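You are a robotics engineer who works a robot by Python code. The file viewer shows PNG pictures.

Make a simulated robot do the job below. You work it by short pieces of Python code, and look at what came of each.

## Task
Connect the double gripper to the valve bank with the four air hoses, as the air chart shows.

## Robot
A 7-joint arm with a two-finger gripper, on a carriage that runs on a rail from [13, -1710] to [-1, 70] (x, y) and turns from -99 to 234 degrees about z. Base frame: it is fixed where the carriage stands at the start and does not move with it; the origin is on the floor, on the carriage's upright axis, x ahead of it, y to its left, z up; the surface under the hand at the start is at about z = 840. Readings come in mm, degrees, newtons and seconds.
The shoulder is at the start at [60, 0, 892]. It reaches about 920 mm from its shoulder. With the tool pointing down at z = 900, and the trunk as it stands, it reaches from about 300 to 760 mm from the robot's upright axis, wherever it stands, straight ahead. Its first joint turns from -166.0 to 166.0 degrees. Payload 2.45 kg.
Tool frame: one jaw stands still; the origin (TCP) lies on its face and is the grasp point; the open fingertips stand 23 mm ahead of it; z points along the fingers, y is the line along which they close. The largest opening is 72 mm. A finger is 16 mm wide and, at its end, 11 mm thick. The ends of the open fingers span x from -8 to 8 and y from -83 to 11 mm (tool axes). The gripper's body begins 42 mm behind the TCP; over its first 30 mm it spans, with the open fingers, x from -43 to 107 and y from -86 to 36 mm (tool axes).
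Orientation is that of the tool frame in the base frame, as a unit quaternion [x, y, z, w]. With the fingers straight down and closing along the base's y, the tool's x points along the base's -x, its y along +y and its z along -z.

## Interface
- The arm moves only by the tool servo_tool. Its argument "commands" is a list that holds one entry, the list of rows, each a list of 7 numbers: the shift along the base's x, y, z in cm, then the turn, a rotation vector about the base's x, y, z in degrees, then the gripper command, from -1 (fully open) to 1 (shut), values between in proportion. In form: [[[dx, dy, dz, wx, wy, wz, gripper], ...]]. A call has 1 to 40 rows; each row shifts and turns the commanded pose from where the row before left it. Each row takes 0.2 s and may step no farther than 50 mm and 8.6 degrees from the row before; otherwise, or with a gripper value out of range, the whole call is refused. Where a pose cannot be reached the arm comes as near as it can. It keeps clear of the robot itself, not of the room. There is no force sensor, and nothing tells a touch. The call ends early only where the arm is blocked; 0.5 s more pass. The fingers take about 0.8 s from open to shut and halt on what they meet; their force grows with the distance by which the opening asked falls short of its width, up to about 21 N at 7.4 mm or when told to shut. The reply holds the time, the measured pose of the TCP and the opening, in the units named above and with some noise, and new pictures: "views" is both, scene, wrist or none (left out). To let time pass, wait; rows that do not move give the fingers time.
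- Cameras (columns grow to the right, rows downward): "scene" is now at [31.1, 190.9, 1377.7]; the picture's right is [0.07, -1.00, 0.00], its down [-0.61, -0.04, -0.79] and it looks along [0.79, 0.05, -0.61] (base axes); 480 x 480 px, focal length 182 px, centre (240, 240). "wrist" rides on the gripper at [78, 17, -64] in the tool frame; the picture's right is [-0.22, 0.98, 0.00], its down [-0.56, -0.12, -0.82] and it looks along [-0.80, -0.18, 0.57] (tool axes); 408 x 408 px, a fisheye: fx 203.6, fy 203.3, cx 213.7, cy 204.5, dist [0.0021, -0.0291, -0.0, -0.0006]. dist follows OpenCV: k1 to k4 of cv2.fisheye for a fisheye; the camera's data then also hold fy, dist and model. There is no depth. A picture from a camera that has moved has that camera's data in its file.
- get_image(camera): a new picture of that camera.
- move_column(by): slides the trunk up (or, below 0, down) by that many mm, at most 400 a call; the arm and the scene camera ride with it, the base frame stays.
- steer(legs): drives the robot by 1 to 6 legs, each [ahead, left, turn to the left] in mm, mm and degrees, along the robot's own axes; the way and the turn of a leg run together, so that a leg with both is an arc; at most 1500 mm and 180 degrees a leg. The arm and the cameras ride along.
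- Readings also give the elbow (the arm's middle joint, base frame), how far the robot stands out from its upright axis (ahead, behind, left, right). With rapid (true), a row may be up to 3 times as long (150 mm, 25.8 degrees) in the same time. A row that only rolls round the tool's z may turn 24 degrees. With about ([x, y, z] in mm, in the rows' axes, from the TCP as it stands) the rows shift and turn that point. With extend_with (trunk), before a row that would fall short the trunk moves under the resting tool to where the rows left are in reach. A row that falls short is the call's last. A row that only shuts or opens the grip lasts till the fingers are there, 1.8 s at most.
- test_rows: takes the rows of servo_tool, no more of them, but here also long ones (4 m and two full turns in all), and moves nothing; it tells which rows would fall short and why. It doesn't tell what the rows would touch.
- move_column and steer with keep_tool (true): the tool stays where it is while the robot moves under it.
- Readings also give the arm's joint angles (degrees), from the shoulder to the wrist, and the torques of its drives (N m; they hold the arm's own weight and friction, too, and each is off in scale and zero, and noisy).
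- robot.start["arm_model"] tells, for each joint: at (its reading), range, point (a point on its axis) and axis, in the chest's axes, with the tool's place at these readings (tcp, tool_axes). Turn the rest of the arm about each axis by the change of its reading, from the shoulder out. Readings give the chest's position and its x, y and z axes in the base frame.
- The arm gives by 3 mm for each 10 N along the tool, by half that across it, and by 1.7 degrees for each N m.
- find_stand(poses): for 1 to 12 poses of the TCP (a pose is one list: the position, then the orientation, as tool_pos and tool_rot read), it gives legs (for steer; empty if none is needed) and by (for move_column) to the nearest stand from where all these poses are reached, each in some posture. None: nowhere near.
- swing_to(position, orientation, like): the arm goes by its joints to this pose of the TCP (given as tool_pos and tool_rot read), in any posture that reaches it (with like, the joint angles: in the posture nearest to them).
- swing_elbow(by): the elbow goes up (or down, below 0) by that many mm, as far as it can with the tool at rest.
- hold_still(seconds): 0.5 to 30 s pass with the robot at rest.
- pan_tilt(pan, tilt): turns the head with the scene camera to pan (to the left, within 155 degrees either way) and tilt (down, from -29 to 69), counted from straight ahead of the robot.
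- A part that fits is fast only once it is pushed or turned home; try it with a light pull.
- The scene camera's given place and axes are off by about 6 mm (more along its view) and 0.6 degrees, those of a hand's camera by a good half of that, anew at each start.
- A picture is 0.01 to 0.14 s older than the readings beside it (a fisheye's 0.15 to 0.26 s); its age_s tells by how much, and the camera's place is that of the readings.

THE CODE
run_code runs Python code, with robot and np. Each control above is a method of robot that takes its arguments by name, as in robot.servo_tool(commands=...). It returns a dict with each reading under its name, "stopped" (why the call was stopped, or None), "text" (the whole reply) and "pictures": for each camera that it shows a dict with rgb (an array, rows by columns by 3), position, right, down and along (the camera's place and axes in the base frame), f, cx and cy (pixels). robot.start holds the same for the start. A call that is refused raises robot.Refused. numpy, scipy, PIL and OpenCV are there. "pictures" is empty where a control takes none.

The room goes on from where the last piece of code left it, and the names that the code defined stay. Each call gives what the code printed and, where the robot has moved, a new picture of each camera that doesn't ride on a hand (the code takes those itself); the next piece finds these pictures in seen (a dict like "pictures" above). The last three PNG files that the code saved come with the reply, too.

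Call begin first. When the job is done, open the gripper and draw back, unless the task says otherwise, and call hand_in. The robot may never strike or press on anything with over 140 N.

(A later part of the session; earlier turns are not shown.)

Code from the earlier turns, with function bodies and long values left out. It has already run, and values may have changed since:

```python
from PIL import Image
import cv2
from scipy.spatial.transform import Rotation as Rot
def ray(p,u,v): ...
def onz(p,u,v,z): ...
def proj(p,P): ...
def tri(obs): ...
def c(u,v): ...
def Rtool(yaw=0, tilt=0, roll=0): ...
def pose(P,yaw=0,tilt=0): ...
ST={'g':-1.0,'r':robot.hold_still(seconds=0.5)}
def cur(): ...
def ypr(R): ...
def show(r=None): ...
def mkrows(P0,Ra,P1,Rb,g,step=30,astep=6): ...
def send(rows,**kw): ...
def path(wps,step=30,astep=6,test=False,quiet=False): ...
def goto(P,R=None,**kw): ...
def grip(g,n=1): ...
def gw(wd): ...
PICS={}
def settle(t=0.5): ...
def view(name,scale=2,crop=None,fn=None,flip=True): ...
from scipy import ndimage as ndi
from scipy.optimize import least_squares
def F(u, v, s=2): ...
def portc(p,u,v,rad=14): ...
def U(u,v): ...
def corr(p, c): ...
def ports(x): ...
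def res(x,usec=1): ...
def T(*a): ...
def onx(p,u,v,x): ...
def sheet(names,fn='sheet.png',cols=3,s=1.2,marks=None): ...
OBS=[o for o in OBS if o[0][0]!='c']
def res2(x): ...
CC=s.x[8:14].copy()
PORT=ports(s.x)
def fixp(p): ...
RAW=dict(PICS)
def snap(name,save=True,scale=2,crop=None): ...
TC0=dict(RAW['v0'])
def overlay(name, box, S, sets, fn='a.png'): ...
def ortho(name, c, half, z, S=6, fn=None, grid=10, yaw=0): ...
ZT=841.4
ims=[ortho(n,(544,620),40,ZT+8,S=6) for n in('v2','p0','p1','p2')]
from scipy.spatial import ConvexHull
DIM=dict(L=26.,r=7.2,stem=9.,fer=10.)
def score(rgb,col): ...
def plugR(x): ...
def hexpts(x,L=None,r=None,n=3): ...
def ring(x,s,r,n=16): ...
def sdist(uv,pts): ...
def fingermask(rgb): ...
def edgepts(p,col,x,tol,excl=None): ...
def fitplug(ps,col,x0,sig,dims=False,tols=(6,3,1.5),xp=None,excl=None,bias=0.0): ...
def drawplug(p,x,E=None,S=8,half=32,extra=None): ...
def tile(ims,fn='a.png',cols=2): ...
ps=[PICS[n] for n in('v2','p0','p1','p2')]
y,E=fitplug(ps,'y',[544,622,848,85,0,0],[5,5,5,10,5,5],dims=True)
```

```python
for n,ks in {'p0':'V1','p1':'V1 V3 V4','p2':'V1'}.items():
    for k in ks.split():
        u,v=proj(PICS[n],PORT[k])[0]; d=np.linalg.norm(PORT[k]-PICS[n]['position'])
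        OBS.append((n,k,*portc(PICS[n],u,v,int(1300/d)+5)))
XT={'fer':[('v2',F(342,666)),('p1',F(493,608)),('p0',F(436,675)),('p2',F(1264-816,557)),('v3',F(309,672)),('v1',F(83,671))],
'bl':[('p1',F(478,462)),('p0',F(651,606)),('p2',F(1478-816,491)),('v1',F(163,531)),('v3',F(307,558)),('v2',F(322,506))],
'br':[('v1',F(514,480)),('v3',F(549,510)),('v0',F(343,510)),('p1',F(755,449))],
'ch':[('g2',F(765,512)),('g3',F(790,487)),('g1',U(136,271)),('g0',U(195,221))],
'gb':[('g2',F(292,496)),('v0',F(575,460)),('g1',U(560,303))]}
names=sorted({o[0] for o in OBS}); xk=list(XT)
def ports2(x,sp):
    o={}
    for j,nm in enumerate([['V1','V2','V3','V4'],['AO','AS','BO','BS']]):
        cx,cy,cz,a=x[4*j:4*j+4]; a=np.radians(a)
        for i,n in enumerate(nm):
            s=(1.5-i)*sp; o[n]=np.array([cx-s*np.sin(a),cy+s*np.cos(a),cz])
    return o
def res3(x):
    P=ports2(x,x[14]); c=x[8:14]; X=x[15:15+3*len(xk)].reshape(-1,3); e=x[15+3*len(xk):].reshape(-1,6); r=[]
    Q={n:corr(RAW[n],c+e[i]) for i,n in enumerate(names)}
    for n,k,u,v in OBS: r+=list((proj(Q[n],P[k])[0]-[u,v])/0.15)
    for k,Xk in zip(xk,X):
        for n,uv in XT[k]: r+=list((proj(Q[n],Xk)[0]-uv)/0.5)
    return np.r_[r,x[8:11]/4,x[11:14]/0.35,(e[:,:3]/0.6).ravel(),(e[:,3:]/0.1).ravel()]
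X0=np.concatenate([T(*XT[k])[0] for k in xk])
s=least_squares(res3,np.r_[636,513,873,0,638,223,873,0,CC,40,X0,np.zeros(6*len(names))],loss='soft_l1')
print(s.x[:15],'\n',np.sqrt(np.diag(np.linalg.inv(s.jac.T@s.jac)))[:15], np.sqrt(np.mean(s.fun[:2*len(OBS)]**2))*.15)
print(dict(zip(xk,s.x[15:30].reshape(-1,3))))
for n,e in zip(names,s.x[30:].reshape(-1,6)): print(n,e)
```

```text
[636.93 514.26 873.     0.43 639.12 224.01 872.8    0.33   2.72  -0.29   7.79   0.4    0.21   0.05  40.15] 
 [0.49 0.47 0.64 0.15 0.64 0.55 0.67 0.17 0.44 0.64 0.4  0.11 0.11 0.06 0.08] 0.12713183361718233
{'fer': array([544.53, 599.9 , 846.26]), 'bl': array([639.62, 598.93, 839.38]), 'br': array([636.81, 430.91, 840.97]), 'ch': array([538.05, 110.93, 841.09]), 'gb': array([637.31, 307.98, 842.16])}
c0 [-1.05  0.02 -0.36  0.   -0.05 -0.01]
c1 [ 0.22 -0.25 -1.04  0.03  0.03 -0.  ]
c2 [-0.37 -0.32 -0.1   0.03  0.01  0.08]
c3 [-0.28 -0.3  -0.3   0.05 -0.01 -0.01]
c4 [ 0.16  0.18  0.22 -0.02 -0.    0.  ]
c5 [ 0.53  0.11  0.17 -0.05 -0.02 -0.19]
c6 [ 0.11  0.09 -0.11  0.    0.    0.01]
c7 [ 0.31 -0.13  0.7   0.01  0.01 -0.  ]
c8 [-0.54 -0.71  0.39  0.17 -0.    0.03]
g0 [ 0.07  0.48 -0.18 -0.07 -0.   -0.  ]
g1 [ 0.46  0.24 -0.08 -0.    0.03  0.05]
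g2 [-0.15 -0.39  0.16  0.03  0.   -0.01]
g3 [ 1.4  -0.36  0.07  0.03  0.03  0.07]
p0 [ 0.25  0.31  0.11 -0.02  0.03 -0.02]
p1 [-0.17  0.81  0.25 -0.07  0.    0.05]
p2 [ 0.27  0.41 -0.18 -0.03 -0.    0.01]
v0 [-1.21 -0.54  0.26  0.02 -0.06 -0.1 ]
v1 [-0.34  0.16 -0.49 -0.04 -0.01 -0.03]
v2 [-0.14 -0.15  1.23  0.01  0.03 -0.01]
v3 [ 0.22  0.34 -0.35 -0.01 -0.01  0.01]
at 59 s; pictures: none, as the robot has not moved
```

```python
CC=s.x[8:14].copy(); PORT=ports2(s.x,40.05); ZT=840.3
for n in RAW: PICS[n]=fixp(RAW[n])
TC=corr(TC0,CC); print(TC['position'],PORT)
DIM.update(L=26.,r=7.2)
ZP=ZT+6.2
ps=[PICS[n] for n in('v2','p0','p1','p2')]
yL,E=fitplug(ps,'y',[544,622,ZP,85,0,0],[5,5,.02,10,.1,.1])
def cur():
    p=snap('_',save=False); return p['P'].copy(),p['R']
def fine(P,R,tol=0.6,atol=0.4,it=4,verbose=True):
    P=np.array(P,float)
    for i in range(it+1):
        settle(); Pc,Rc=cur(); e=P-Pc; a=(R*Rc.inv()).as_rotvec(degrees=True)
        if verbose: print('  err',e,a)
        if (np.abs(e).max()<tol and np.abs(a).max()<atol) or i==it: break
        send(mkrows(Pc,Rc,P,R,ST['g'],15,4))
    return e
def grasp_pose(x,tilt=25,back=3,gap=1.5,clear=0.8,dyaw=0):
    R=Rtool(x[3]+dyaw,tilt); a=plugR([0,0,0,x[3],0,0]).apply([1,0,0]); l=np.array([-a[1],a[0],0])
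    t=np.radians(tilt); zt=ZT+clear+8*np.sin(t)+23*np.cos(t)
    d=(zt-ZP)/np.cos(t)
    G=np.array([x[0],x[1],ZP])-a*back+l*(DIM['r']+gap)
    return G-R.apply([0,0,d]),R
Pg,Rg=grasp_pose(yL); print(Pg)
grip(gw(30),3)
goto(Pg+[0,0,15],Rg); fine(Pg+[0,0,15],Rg)
p=snap('p3')
y,E=fitplug([p],'y',yL,[5,5,.02,10,.1,.1]); tile([drawplug(p,y,E[0],half=45,S=6)],cols=1)
```

```text
[ 71.44  17.9  -58.9 ] {'V1': array([636.48, 574.33, 873.  ]), 'V2': array([636.78, 534.28, 873.  ]), 'V3': array([637.08, 494.23, 873.  ]), 'V4': array([637.39, 454.19, 873.  ]), 'AO': array([638.77, 284.08, 872.8 ]), 'AS': array([639.  , 244.03, 872.8 ]), 'BO': array([639.24, 203.98, 872.8 ]), 'BS': array([639.47, 163.93, 872.8 ])}
fit [546.38 623.42 845.12  84.55  -0.91   2.08] n [238, 134, 233, 119] rms 0.66 sd [0.06 0.07 0.08 0.36 0.53 0.58]
[536.6  612.52 865.33]
t 61.2 pos [538.3, 613.6, 881.9] yaw/tilt/roll [84.38 25.35 -0.23] w 30.1 stop None 
   q [7.3, 67.3, 44.5, 68.0, -48.4, 44.4, -33.3] tq [-0.52, -25.37, 9.65, -8.12, 0.1, -0.34, -0.13] elb [398.5, 263.7, 1174.4]
  err [-0.75  0.24 -0.45] [-0.13  0.21  0.04]
  err [1.16 0.36 1.46] [-0.24  0.2  -0.02]
  err [ 0.36 -0.18 -1.93] [ 0.07 -0.22  0.02]
  err [-1.81  0.59 -0.1 ] [-0.05 -0.29  0.08]
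  err [2.36 0.37 0.79] [-0.21  0.25 -0.04]
fit [544.53 621.83 845.12  84.67  -0.93   2.08] n [136] rms 0.32 sd [0.06 0.2  0.02 0.33 0.1  0.1 ]
at 66 s; pictures: scene, p3.png, a.png
```

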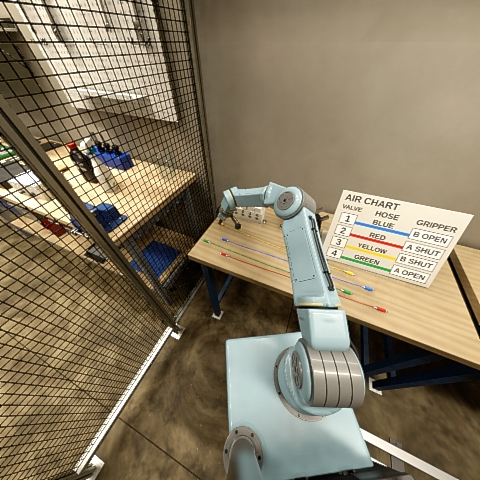

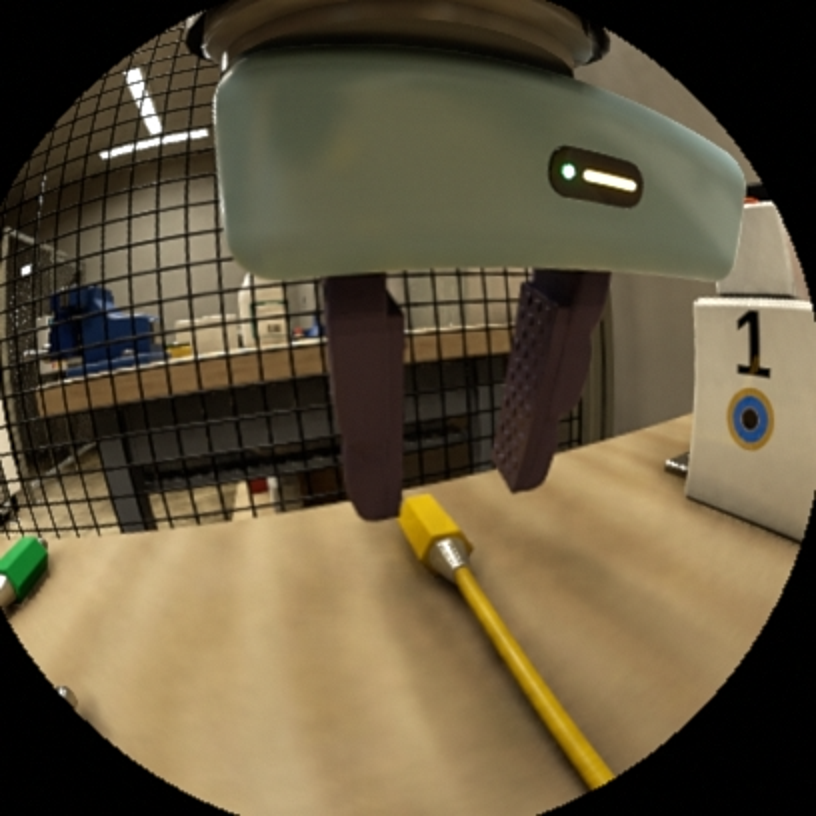

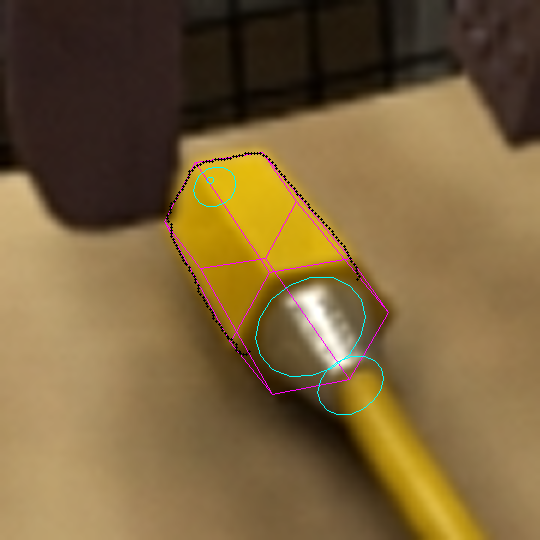

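```python
def portpx(p,k):
    u,v=proj(p,PORT[k])[0]; d=np.linalg.norm(PORT[k]-p['position']); return np.array(portc(p,u,v,int(1300/d)+5))
for i in range(4):
    p=snap('_',save=False); print('same',p['P'],p['tool_pos'],portpx(p,'V1'))
for i in range(8):
    settle(1.0); p=snap('_',save=False); print('hold',p['P'],p['tool_pos'],portpx(p,'V1'),ST['r']['joint angles'])
for i in range(4):
    send([[0,0,0,0,0,0,ST['g']]]); settle(); p=snap('_',save=False); print('zero',p['P'],p['tool_pos'],portpx(p,'V1'),ST['r']['joint angles'])
for i in range(6):
    send([[0,0,0.1*(1 if i<3 else -1),0,0,0,ST['g']]]); settle(); p=snap('_',save=False); print('dz',p['P'],p['tool_pos'],portpx(p,'V1'),ST['r']['joint angles'])
```

```text
same [534.24 612.15 879.53] [537.8 615.1 880.5] [ 32.21 197.86]
same [534.24 612.15 879.53] [537.8 615.1 880.5] [ 32.2  197.84]
same [534.24 612.15 879.53] [537.8 615.1 880.5] [ 32.21 197.86]
same [534.24 612.15 879.53] [537.8 615.1 880.5] [ 32.22 197.86]
hold [534.25 612.15 879.53] [537.9 615.  880.5] [ 32.26 197.81] [7.2, 67.3, 44.4, 68.1, -48.3, 44.3, -33.2]
hold [534.25 612.15 879.53] [537.8 615.  880.5] [ 32.25 197.85] [7.2, 67.3, 44.4, 68.1, -48.3, 44.3, -33.2]
hold [534.25 612.15 879.53] [537.8 615.  880.5] [ 32.25 197.85] [7.2, 67.3, 44.4, 68.1, -48.3, 44.3, -33.2]
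hold [534.25 612.15 879.53] [537.8 615.  880.5] [ 32.25 197.85] [7.2, 67.3, 44.4, 68.1, -48.3, 44.3, -33.2]
hold [534.25 612.15 879.53] [537.8 615.  880.5] [ 32.25 197.84] [7.2, 67.3, 44.4, 68.1, -48.3, 44.3, -33.2]
hold [534.25 612.15 879.53] [537.8 615.  880.5] [ 32.24 197.84] [7.2, 67.3, 44.4, 68.1, -48.3, 44.3, -33.2]
hold [534.25 612.15 879.53] [537.8 615.1 880.5] [ 32.25 197.84] [7.2, 67.3, 44.4, 68.1, -48.3, 44.3, -33.2]
hold [534.25 612.15 879.53] [537.8 615.  880.5] [ 32.24 197.84] [7.2, 67.3, 44.4, 68.1, -48.3, 44.3, -33.2]
zero [534.25 612.15 879.53] [537.8 615.1 880.5] [ 32.23 197.84] [7.2, 67.3, 44.4, 68.1, -48.3, 44.3, -33.2]
zero [534.25 612.15 879.53] [537.8 615.  880.5] [ 32.25 197.84] [7.2, 67.3, 44.4, 68.1, -48.3, 44.3, -33.2]
zero [534.25 612.15 879.53] [537.8 615.1 880.5] [ 32.24 197.84] [7.2, 67.3, 44.4, 68.1, -48.3, 44.3, -33.2]
zero [534.25 612.15 879.53] [537.8 615.  880.5] [ 32.24 197.84] [7.2, 67.3, 44.4, 68.1, -48.3, 44.3, -33.2]
dz [536.   612.08 881.65] [536.5 614.3 881.9] [ 32.39 196.15] [7.2, 67.2, 44.4, 68.1, -48.3, 44.4, -33.2]
dz [536.2  613.49 882.65] [536.7 614.4 882.9] [ 31.19 194.37] [7.1, 67.1, 44.4, 68.0, -48.3, 44.5, -33.2]
dz [534.48 612.6  884.29] [536.4 613.8 884.1] [ 32.68 192.88] [7.2, 67.0, 44.5, 68.1, -48.2, 44.6, -33.3]
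dz [535.62 611.82 882.2 ] [536.5 613.6 882.7] [ 32.52 194.52] [7.2, 67.1, 44.5, 68.1, -48.3, 44.5, -33.3]
dz [534.52 613.72 881.68] [534.  614.  882.7] [ 31.16 196.36] [7.1, 67.1, 44.4, 68.3, -48.3, 44.2, -33.0]
dz [534.73 612.81 880.06] [534.9 614.3 881.3] [ 30.94 198.03] [7.1, 67.2, 44.3, 68.3, -48.3, 44.1, -33.0]
at 83 s; pictures: scene
```

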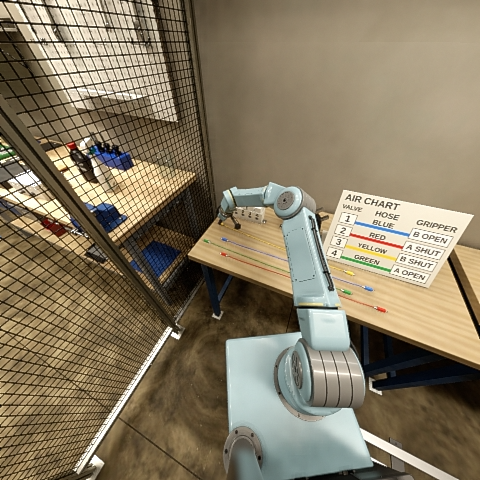

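```python
def fitplug(ps,col,x0,sig,tols=(6,3,1.5),xp=None,excl=None,bias=0.0,quiet=False):
    x=np.array(x0,float); xp=np.array(x0 if xp is None else xp,float); sig=np.array(sig,float)
    for tol in tols:
        E=[edgepts(p,col,x,tol,excl) for p in ps]
        def raw_(y): return np.concatenate([(sdist(proj(p,hexpts(y)),e)-bias) for p,e in zip(ps,E) if len(e)])
        def f(y):
            z=raw_(y)/0.5; z=np.sign(z)*np.sqrt(2*(np.sqrt(1+z*z)-1)+1e-12)*0.6
            return np.r_[z,(y-xp)/sig]
        s=least_squares(f,x); x=s.x
    sd=np.sqrt(np.diag(np.linalg.pinv(s.jac.T@s.jac)))
    if not quiet: print('fit',x,'n',[len(e) for e in E],'rms',round(float(np.sqrt(np.mean(raw_(x)**2))),2),'sd',sd)
    return x,E
def rel(d,rv=(0,0,0),step=10,astep=4,wait=0.5):
    d=np.array(d,float); rv=np.array(rv,float)
    n=int(max(1,np.ceil(np.linalg.norm(d)/step),np.ceil(np.linalg.norm(rv)/astep)))
    send([list(map(float,list(d/n/10)+list(rv/n)+[ST['g']]))]*n)
    if wait: settle(wait)
p=snap('p3',save=False)
y,E=fitplug([p],'y',[545,622,ZP,84.6,0,0],[5,5,.02,10,.1,.1])
Pg,Rg=grasp_pose(y); print(Pg-p['P'])
rel(Pg-p['P']+[0,0,4],(Rg*p['R'].inv()).as_rotvec(degrees=True)); show()
p=snap('p4'); print(p['P'])
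y,E=fitplug([p],'y',y,[5,5,.02,10,.1,.1],xp=[545,622,ZP,84.6,0,0]); tile([drawplug(p,y,E[0],half=45,S=6)],cols=1)
Pg,Rg=grasp_pose(y); print(Pg-p['P'], p['R'].inv().apply(y[:3]-p['P']))
```

```text
fit [545.76 619.47 846.5   84.95  -0.01   0.  ] n [139] rms 0.39 sd [0.07 0.23 0.02 0.42 0.1  0.1 ]
[  1.33  -4.31 -14.73]
t 84.3 pos [536.9, 611.8, 869.8] yaw/tilt/roll [84.75 24.6  -0.1 ] w 30.1 stop None 
   q [7.2, 68.2, 44.0, 67.9, -48.3, 44.1, -33.8] tq [-0.4, -25.99, 9.75, -7.96, 0.02, -0.42, -0.04] elb [400.8, 267.7, 1168.6]
[535.84 609.95 871.21]
fit [547.54 627.48 846.5   80.91  -0.01   0.01] n [95] rms 0.68 sd [0.11 0.37 0.02 0.62 0.1  0.1 ]
[ 1.25  7.28 -5.89] [ -6.46 -10.01  30.22]
at 84 s; pictures: scene, p4.png, a.png
```

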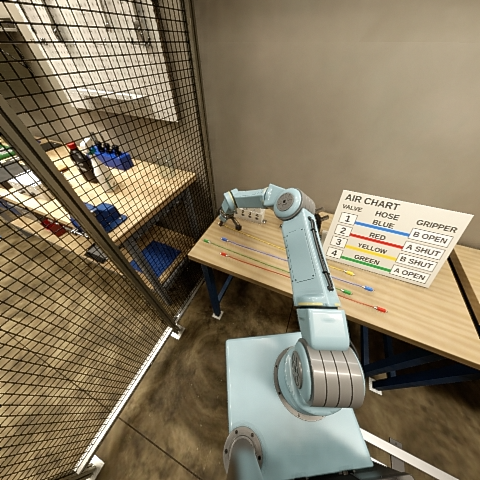

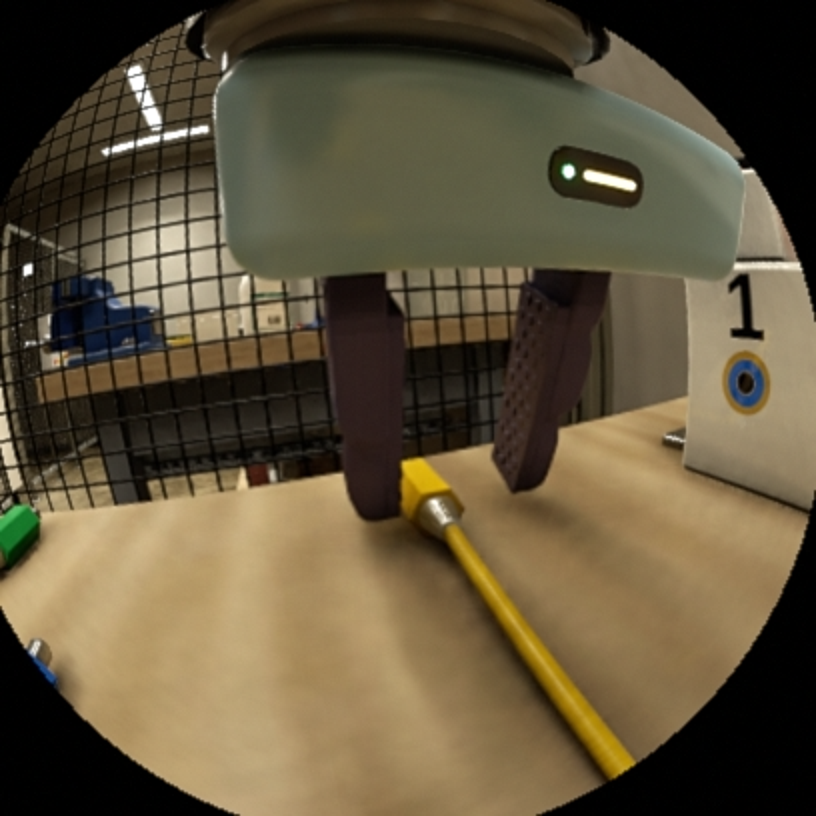

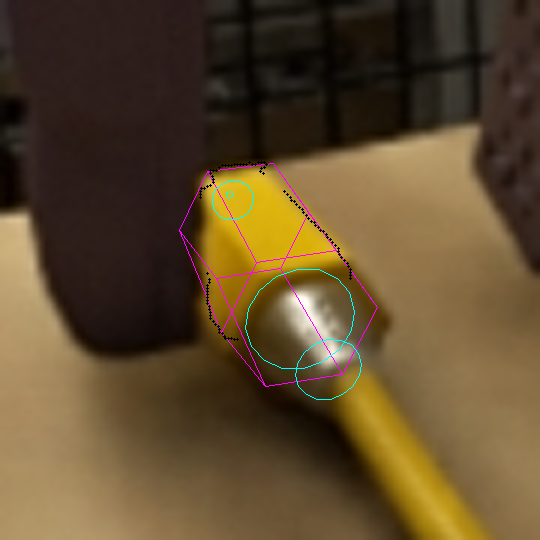

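```python
def port_shift(p,ks,sig=1.0,verbose=True):
    # translation of the camera that explains the seen ports (prior sigma in mm)
    m=[portpx(p,k) for k in ks]
    def f(d):
        q=dict(p); q['position']=p['position']+d
        return np.r_[np.concatenate([(proj(q,PORT[k])[0]-u)/0.25 for k,u in zip(ks,m)]),d/sig]
    s=least_squares(f,np.zeros(3))
    if verbose: print(' shift',s.x,'res',s.fun[:-3]*.25)
    return s.x
def shifted(p,d):
    q=dict(p); q['position']=p['position']+d; q['P']=p['P']+d; return q
for n in ('p0','p2','p3','p4'):
    d=port_shift(PICS[n],['V1']); print(n,PICS[n]['P']+d)
    PICS[n]=shifted(PICS[n],d)
for n,ks in (('p1',['V1','V3','V4']),('v2',['V2','V3'])): PICS[n]=shifted(PICS[n],port_shift(PICS[n],ks))
y,E=fitplug([PICS[n] for n in('v2','p0','p1','p2','p3')],'y',[545,622,ZP,84.6,0,0],[5,5,3,10,.1,.1])
```

```text
shift [0.01 0.26 0.22] res [0.01 0.01]
p0 [539.01 600.82 930.88]
 shift [0.13 0.02 0.34] res [-0.01  0.01]
p2 [533.81 605.05 885.17]
 shift [-0.19  0.55  0.05] res [0.03 0.  ]
p3 [534.53 613.35 880.11]
 shift [-0.18 -0.28 -1.89] res [-0.   -0.07]
p4 [535.66 609.67 869.33]
 shift [ 0.79 -0.28  0.63] res [-0.08  0.17  0.09 -0.02  0.02 -0.13]
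 shift [ 0.83 -0.06 -0.4 ] res [-0.23  0.05  0.27 -0.07]
fit [546.38 622.89 846.02  84.85  -0.13   0.08] n [248, 131, 235, 118, 140] rms 0.61 sd [0.06 0.07 0.08 0.2  0.1  0.1 ]
at 84 s; pictures: none, as the robot has not moved
```

```python
Pg,Rg=grasp_pose([545.6,622.7,ZP,84.8]); d=Pg-PICS['p4']['P']; print(d)
d[0]=0.3
rel(d); p=snap('p5',save=False); PICS['p5']=shifted(p,port_shift(p,['V1'])); print(PICS['p5']['P'],Pg); show()
grip(gw(17),2); grip(1,3); settle(); show()
p=snap('p6',save=False); PICS['p6']=shifted(p,port_shift(p,['V1'])); print(PICS['p6']['P'])
BOX=(150,115,250,205)
def cropv(n,box=BOX,S=7): return cv2.resize(PICS[n]['rgb'][box[1]:box[3],box[0]:box[2]],None,fx=S,fy=S,interpolation=cv2.INTER_CUBIC)[::-1,::-1]
tile([cropv('p5'),cropv('p6')])
```

```text
[ 0.2   2.09 -4.  ]
 shift [-0.18  0.32 -0.48] res [ 0.02 -0.02]
[536.47 612.67 865.05] [535.87 611.76 865.33]
t 85.3 pos [538.6, 614.1, 866.0] yaw/tilt/roll [84.67 24.61 -0.08] w 30.1 stop None 
   q [6.8, 68.7, 43.9, 67.3, -48.4, 44.0, -33.7] tq [-0.16, -26.08, 9.35, -7.74, 0.0, -0.37, -0.09] elb [403.7, 270.2, 1162.0]
t 87.6 pos [538.6, 614.1, 866.1] yaw/tilt/roll [84.85 24.85 -0.03] w 13.7 stop None 
   q [6.8, 68.7, 43.9, 67.3, -48.4, 44.0, -33.7] tq [-0.52, -25.81, 9.88, -7.77, 0.02, -0.34, -0.04] elb [403.7, 270.2, 1162.0]
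 shift [-0.19  0.34 -0.47] res [ 0.02 -0.02]
[536.47 612.69 865.07]
at 88 s; pictures: scene, a.png
```

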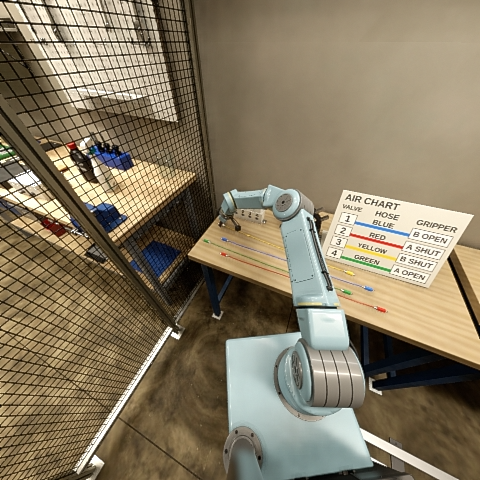

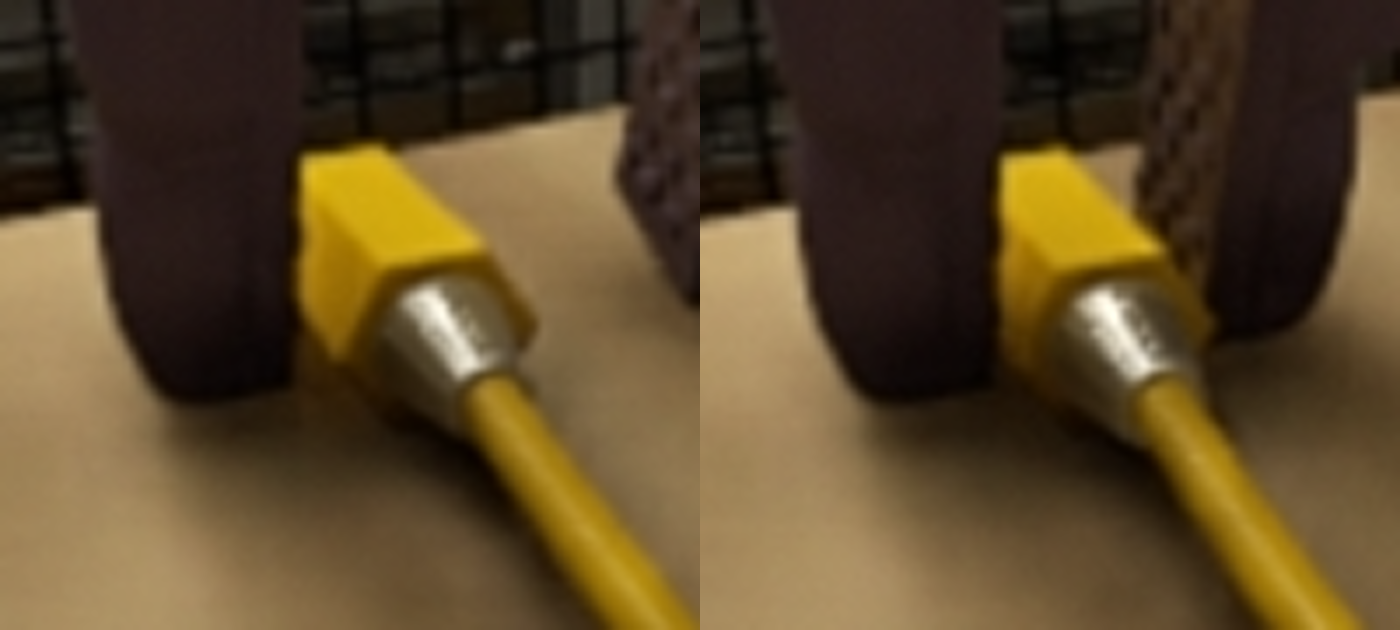

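```python
rel([0,-3,30],step=8); show(); snap('p7')
def intool(p):
    q=dict(TC); q['rgb']=p['rgb']; return q
def edgefit(p,x0,sig,xp=None,ranges=(3,2,1.2),finger=True,quiet=False,frame=None,dims=False):
    # x: pose in the frame of p's camera data; gradient search along the visible sleeve edges
    S=4; x=np.array(x0,float); xp=np.array(x0 if xp is None else xp,float); sig=np.array(sig,float)
    img=p['rgb'].astype(np.float32); img=np.sqrt(img+4)
    co=[ndi.spline_filter(img[...,c],3) for c in range(3)]
    def samp(uv): return np.stack([ndi.map_coordinates(c,[uv[...,1],uv[...,0]],order=3,prefilter=False,mode='nearest') for c in co],-1)
    t=np.radians(np.arange(6)*60); L,r=DIM['L'],DIM['r']
    V=np.array([[s,np.cos(a),np.sin(a)] for s in(-.5,.5) for a in t])
    for rg in ranges:
        Rm=plugR(x); cam=Rm.inv().apply(p['position']-x[:3])
        fv=[cam[1]*np.cos(a+np.pi/6)+cam[2]*np.sin(a+np.pi/6)>r*np.cos(np.pi/6) for a in t]
        rear=cam[0]<-L/2; front=cam[0]>L/2
        ed=[]
        for k in range(6):
            if fv[k] or fv[k-1]: ed.append((k,k+6,12))
            if fv[k] or rear: ed.append((k,(k+1)%6,6))
            if fv[k] or front: ed.append((6+k,6+(k+1)%6,6))
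        A=np.array([V[i]+(V[j]-V[i])*s for i,j,n in ed for s in np.linspace(.15,.85,n)]); D=np.array([V[j]-V[i] for i,j,n in ed for s in range(n)])
        W=lambda y,A,L=L,r=r: plugR(y).apply(A*[L,r,r])+y[:3]
        uv=proj(p,W(x,A)); tn=proj(p,W(x,A+D*.02))-uv; tn/=np.linalg.norm(tn,axis=1)[:,None]; nr=np.stack([-tn[:,1],tn[:,0]],1)
        ok=np.ones(len(uv),bool)
        if rear: ok&=sdist(proj(p,np.vstack([ring(x,-L/2,5.0),ring(x,-L/2-10,3),ring(x,-L/2-25,2.5)])),uv)>0.7
        if finger is not False:
            fb=np.array([[a,b,c] for a in(-8,8) for b in(-.3,11) for c in(-30,0,23)],float)
            if finger is not True: fb=finger(fb)
            ok&=sdist(proj(p,fb),uv)>1.5
        o=np.arange(-rg,rg+.01,.1); Q=uv[:,None]+o[None,:,None]*nr[:,None]
        g=np.linalg.norm(samp(Q+.4*nr[:,None])-samp(Q-.4*nr[:,None]),axis=-1)
        g2=g*np.exp(-.5*(o/(rg*1.0))**2)[None] if rg>1.5 else g
        i=g2.argmax(1); gm=g[np.arange(len(i)),i]; ok&=(i>0)&(i<len(o)-1)&(gm>0.25)
        M=(uv+o[i][:,None]*nr)[ok]; N=nr[ok]; A2=A[ok]; w=np.clip(gm[ok]/1.5,.3,1)
        def raw_(y): return ((proj(p,W(y,A2,*(y[6:] if dims else ())))-M)*N).sum(1)
        def f(y):
            z=raw_(y)/0.3; z=np.sign(z)*np.sqrt(np.log1p(z*z)+1e-12)*w*.7
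            return np.r_[z,(y[:6]-xp)/sig]
        s=least_squares(f,np.r_[x,L,r] if dims else x); x=s.x[:6]
    if not quiet: print('edgefit',s.x,'n',len(M),'med',round(float(np.median(np.abs(raw_(s.x)))),2),'sd',np.sqrt(np.diag(np.linalg.pinv(s.jac.T@s.jac))))
    return x,M
# hand frame H: the base frame's axes when the tool has yaw 0 and tilt 25, origin at the TCP
RH=Rtool(0,25)
def inhand(p):
    q=dict(TC); q['rgb']=p['rgb']
    for k in('position','right','down','along'): q[k]=RH.apply(TC[k])
    return q
fingH=lambda b: RH.apply(b)
def toH(p,x):
    Rw=RH*p['R'].inv(); e=(Rw*plugR(x)).as_euler('ZYX',degrees=True); return np.r_[Rw.apply(x[:3]-p['P']),e[0],-e[1],e[2]]
h0=toH(PICS['p5'],np.array([545.6,622.7,ZP,84.8,0,0])); print(h0)
ims=[]
for n in('p5','p6','p7'):
    q=inhand(PICS[n]); x0=h0.copy()
    if n!='p5': x0[1]=-7.1
    h,M=edgefit(q,x0,[2,2,2,3,3,5],finger=fingH); ims.append(drawplug(q,h,M,S=8,half=32))
tile(ims,cols=3)
```

```text
t 89.4 pos [538.4, 608.2, 895.1] yaw/tilt/roll [84.77 24.86 -0.01] w 13.7 stop None 
   q [7.8, 65.9, 44.6, 68.3, -47.5, 46.1, -34.9] tq [-0.4, -25.41, 9.4, -8.1, 0.07, -0.42, -0.06] elb [398.7, 260.4, 1183.7]
[ 10.91  -8.17 -18.51  -0.1    0.33   0.11]
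edgefit [  7.57  -8.   -18.3   -0.49   0.6   -1.39] n 50 med 0.16 sd [0.8  0.29 0.31 0.66 0.4  1.15]
edgefit [  8.83  -6.98 -18.74  -0.83   0.07  -3.46] n 36 med 0.16 sd [1.14 0.4  0.44 0.73 0.52 1.42]
edgefit [  7.12  -6.71 -18.13  -1.54  -0.26  -0.6 ] n 43 med 0.17 sd [0.76 0.26 0.3  0.63 0.48 1.51]
at 89 s; pictures: scene, p7.png, a.png
```

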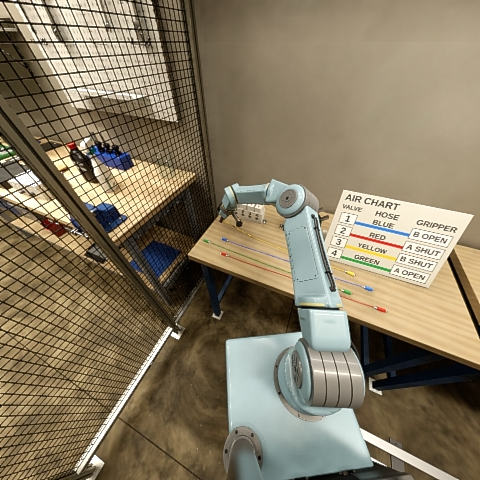

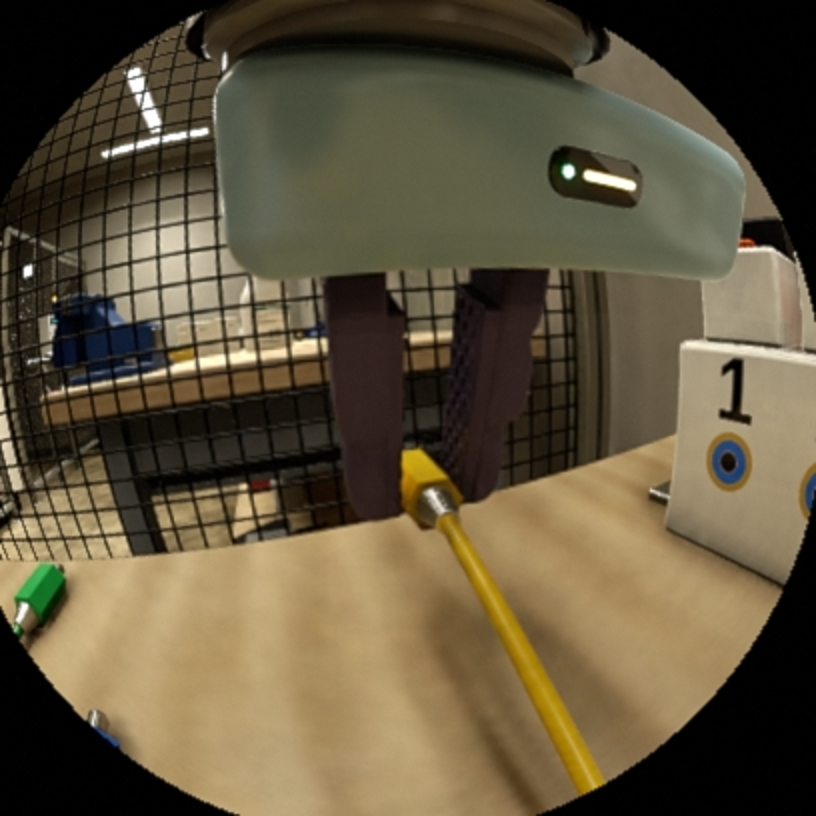

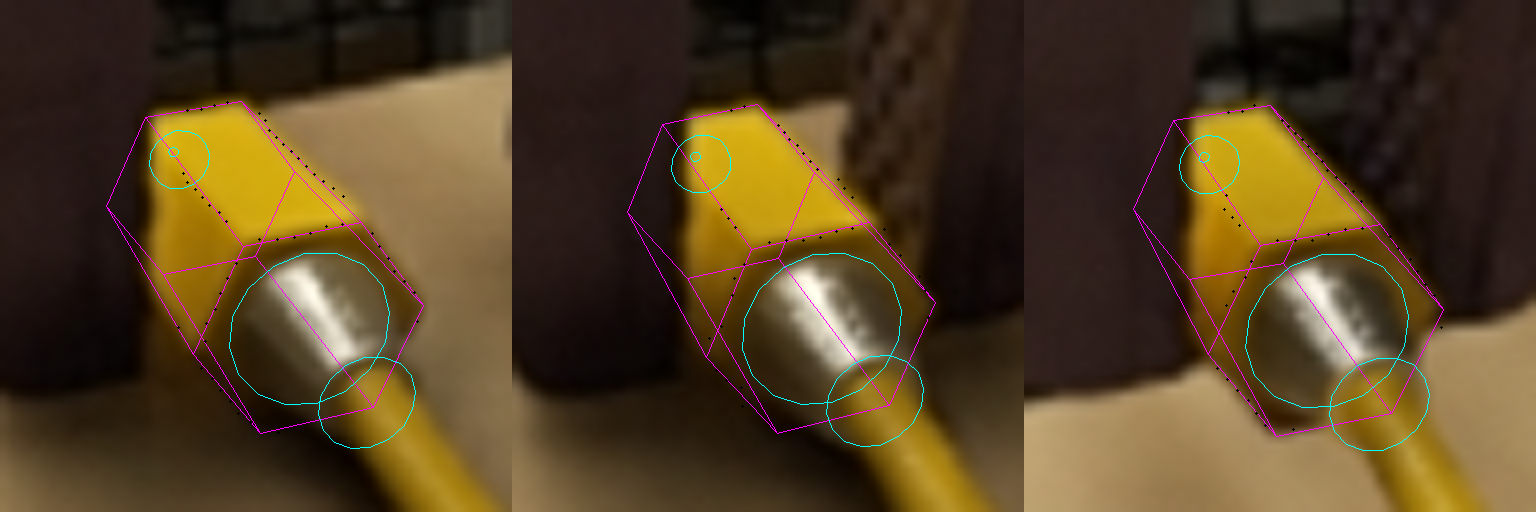

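```python
H=np.array([9.,-7.1,-18.8,-0.5,0,0])
def tipH(H,s=None): return H[:3]+plugR(H).apply([DIM['L']/2+DIM['stem'] if s is None else s,0,0])
BY=0.4
def ins_pose(k,H,dist,roll=0,tilt=25):
    R=Rtool(BY,tilt,roll); Rw=R*RH.inv(); a=np.array([np.cos(np.radians(BY)),np.sin(np.radians(BY)),0])
    return PORT[k]-a*dist-Rw.apply(tipH(H)),R
Pi,Ri=ins_pose('V3',H,25)
path([([530,560,900],Rtool(50,25)),([545,510,897],Rtool(10,25)),(Pi,Ri)],step=12,astep=4); settle()
p=snap('i0'); q=inhand(p); h,M=edgefit(q,H,[2,2,2,3,3,5],finger=fingH); tile([drawplug(q,h,M,S=8,half=40)],cols=1)
```

```text
t 94.6 pos [582.0, 503.6, 895.9] yaw/tilt/roll [ 0.45 25.07 -0.1 ] w 13.7 stop None 
   q [-13.3, 53.4, -1.5, 80.1, -39.8, 35.9, 56.7] tq [-0.33, -24.66, -0.45, -9.3, -0.11, 0.05, 0.0] elb [307.4, 331.8, 1252.4]
edgefit [  6.79  -5.95 -17.91   0.62  -0.89  -0.58] n 38 med 0.19 sd [0.8  0.3  0.33 0.81 0.53 1.1 ]
at 95 s; pictures: scene, i0.png, a.png
```

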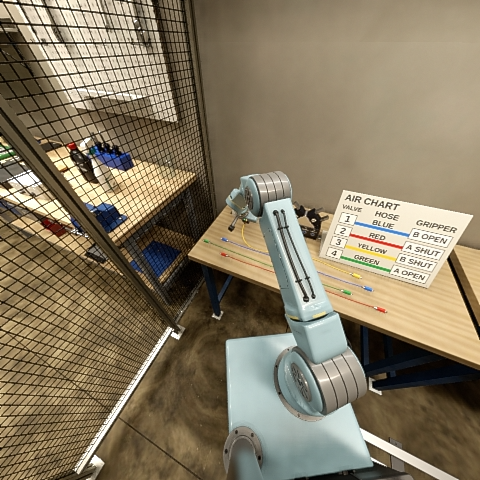

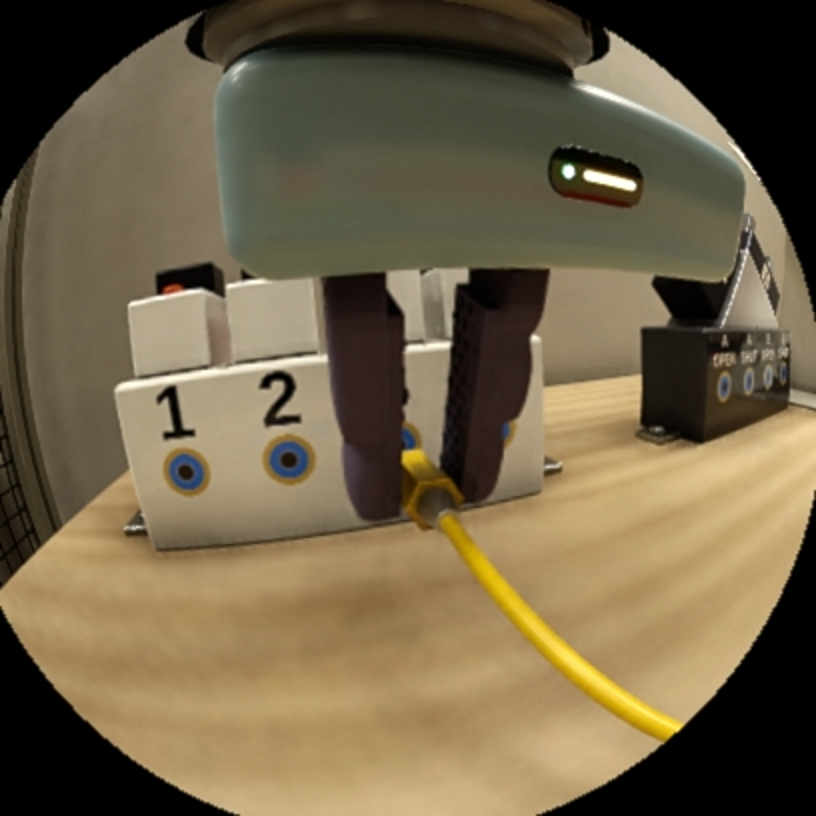

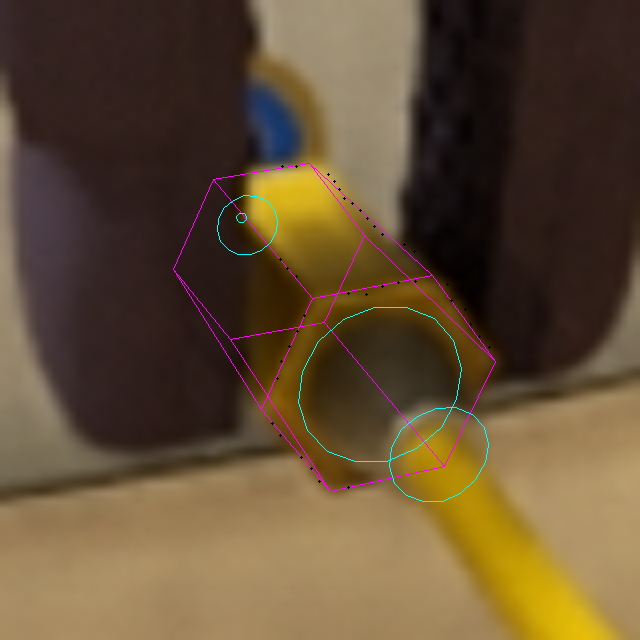

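```python
def refine(p,ks,sp=0.8,sr=0.1,verbose=True):
    m=[portpx(p,k) for k in ks]
    def mk(d):
        q=dict(p); Rd=Rot.from_rotvec(d[3:],degrees=True); q['position']=p['position']+d[:3]
        for k in('right','down','along'): q[k]=Rd.apply(p[k])
        q['R']=Rd*p['R']; q['P']=q['position']-q['R'].apply(TC['position']); return q
    def f(d):
        q=mk(d); return np.r_[np.concatenate([(proj(q,PORT[k])[0]-u)/0.2 for k,u in zip(ks,m)]),d[:3]/sp,d[3:]/sr]
    s=least_squares(f,np.zeros(6))
    if verbose: print('  refine',s.x,'res',s.fun[:-6]*.2)
    return mk(s.x)
def status(name,k,ks,Hs=[.3,2,2,2,1.5,5],upd=True,draw=True):
    global H
    p=snap(name,save=False); q=refine(p,ks); PICS[name]=q
    hq=inhand(p); h,M=edgefit(hq,H,Hs,xp=HP,finger=fingH,ranges=(2,1.2))
    if upd: H=h
    Rw=q['R']*RH.inv(); tip=q['P']+Rw.apply(tipH(h)); e=tip-PORT[k]
    ax=(Rw*plugR(h)).as_euler('ZYX',degrees=True)
    print(name,'tip-port',e,'plug yaw,pitch',np.array([ax[0]-BY,-ax[1]]),'P',q['P'],'w',ST['r']['width'],'tq',ST['r']['joint torques'])
    im=drawplug(hq,h,M,S=6,half=45,extra=Rw.inv().apply(PORT[k]-q['P'])[None])
    return e,im
HP=np.array([8.5,-7,-18.6,0,0,0])
e,im1=status('i0','V3',['V1','V2'])
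rel([-10-e[0],-e[1],-e[2]],step=5)
e,im2=status('i1','V3',['V1','V2'])
rel([-4-e[0],-e[1],-e[2]],step=3)
e,im3=status('i2','V3',['V1','V2'])
tile([im1,im2,im3],cols=3); view('i2')
```

```text
refine [-0.08 -0.37 -0.71 -0.01  0.03 -0.01] res [-0.02 -0.03 -0.   -0.  ]
edgefit [  8.41  -6.27 -18.52   0.74  -0.42  -0.34] n 38 med 0.19 sd [0.29 0.19 0.16 0.68 0.45 1.14]
i0 tip-port [-23.86   3.54   1.35] plug yaw,pitch [ 0.71 -0.41] P [582.78 503.6  893.  ] w 13.7 tq [-0.65, -24.57, -0.4, -9.28, -0.19, -0.19, 0.01]
  refine [ 0.3  -0.14 -0.54 -0.01  0.02 -0.01] res [-0.07  0.    0.05 -0.02]
edgefit [  8.41  -6.61 -18.48  -0.68  -0.22  -0.77] n 36 med 0.23 sd [0.29 0.19 0.17 0.63 0.51 1.32]
i1 tip-port [-9.88 -0.48 -0.29] plug yaw,pitch [-0.55 -0.19] P [596.72 500.4  891.23] w 13.7 tq [-0.47, -25.51, -0.65, -9.29, -0.2, -0.09, -0.05]
  refine [ 0.85 -0.51 -0.16 -0.02 -0.   -0.03] res [-0.13 -0.03  0.09  0.04]
edgefit [  8.41  -6.53 -18.43  -0.41  -0.19  -0.54] n 37 med 0.35 sd [0.29 0.2  0.16 0.7  0.46 1.33]
i2 tip-port [-5.45 -0.33 -0.33] plug yaw,pitch [-0.29 -0.18] P [601.17 500.34 891.15] w 13.7 tq [0.08, -25.59, -0.39, -9.69, -0.21, -0.16, -0.09]
at 98 s; pictures: scene, a.png, i2.png
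```

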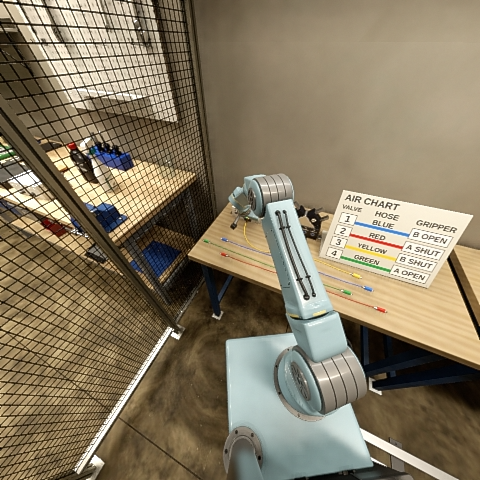

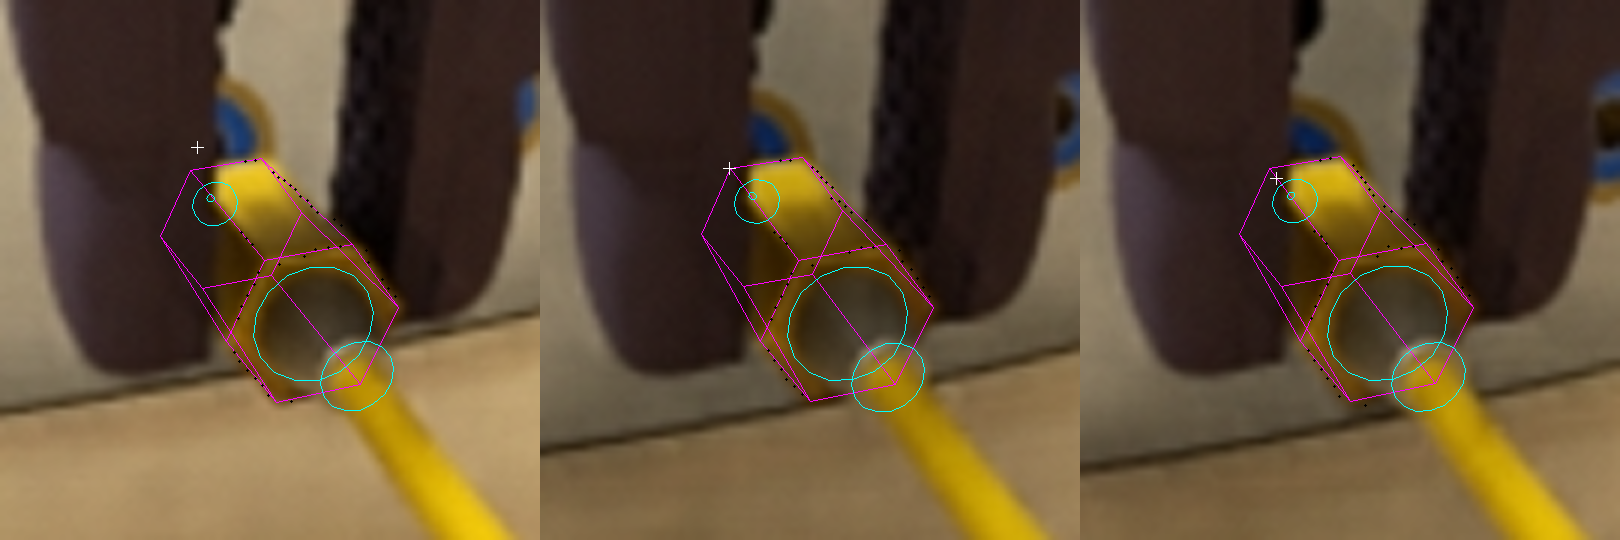

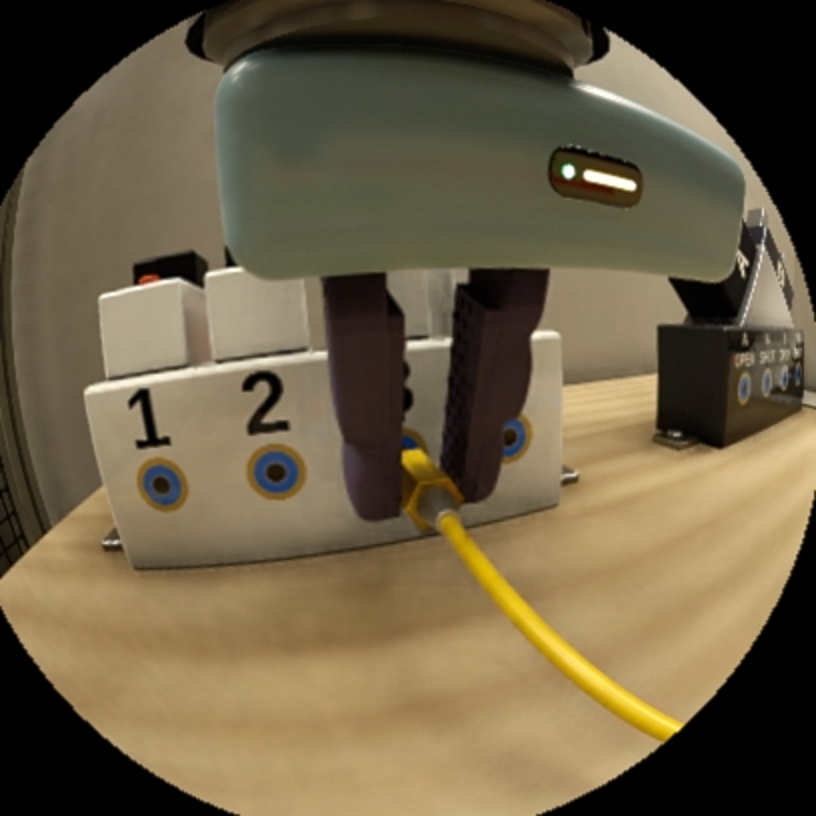

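```python
ims=[];cmd=e[0]
for i in range(4):
    d=[2.5,-e[1]*.7 if e[0]<-1 else 0,-e[2]*.7 if e[0]<-1 else 0]
    rel(d); cmd+=2.5; print('cmd',cmd)
    e,im=status('i3','V3',['V1','V2']); ims.append(im)
    if cmd-e[0]>3: break
tile(ims,cols=2)
```

```text
cmd -2.94623559907086
  refine [ 0.63 -0.65 -0.33 -0.03  0.   -0.03] res [-0.1  -0.04  0.06  0.04]
edgefit [  8.4   -6.63 -18.44  -0.62  -0.17  -1.16] n 38 med 0.32 sd [0.29 0.19 0.16 0.66 0.45 1.25]
i3 tip-port [-3.47  0.4   0.57] plug yaw,pitch [-0.52 -0.13] P [603.14 501.27 892.03] w 13.7 tq [-0.14, -25.78, -0.42, -9.34, -0.21, -0.09, -0.06]
cmd -0.4462355990708602
  refine [ 0.44 -0.25  1.57  0.01 -0.06 -0.01] res [ 0.02  0.01 -0.02  0.06]
edgefit [  8.38  -6.71 -18.35  -1.02   0.41  -1.95] n 37 med 0.36 sd [0.3  0.2  0.17 0.67 0.51 1.26]
i3 tip-port [-1.08 -0.13  1.23] plug yaw,pitch [-0.97  0.49] P [605.56 500.99 892.37] w 13.7 tq [0.63, -23.96, -1.34, -9.45, -0.32, -0.23, -0.12]
cmd 2.05376440092914
  refine [ 0.92 -1.19 -0.09 -0.03 -0.01 -0.05] res [-0.12 -0.04  0.05  0.05]
edgefit [  8.39  -6.79 -18.35  -1.05   0.3   -2.32] n 39 med 0.28 sd [0.29 0.18 0.16 0.61 0.47 1.19]
i3 tip-port [-0.52 -0.31  1.23] plug yaw,pitch [-0.95  0.29] P [606.12 500.86 892.46] w 13.7 tq [2.53, -23.31, -3.08, -9.51, -0.45, -0.34, -0.14]
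cmd 4.55376440092914
  refine [-0.11  0.05 -0.22 -0.01  0.01  0.01] res [ 0.   -0.04  0.    0.03]
edgefit [  8.41  -6.83 -18.31  -1.07   0.14  -1.73] n 39 med 0.17 sd [0.29 0.18 0.17 0.61 0.48 1.18]
i3 tip-port [ 1.22 -0.29  1.2 ] plug yaw,pitch [-1.06  0.13] P [607.86 501.   892.45] w 13.7 tq [2.56, -23.58, -3.58, -10.4, -0.64, -0.94, -0.07]
at 102 s; pictures: scene, a.png
```

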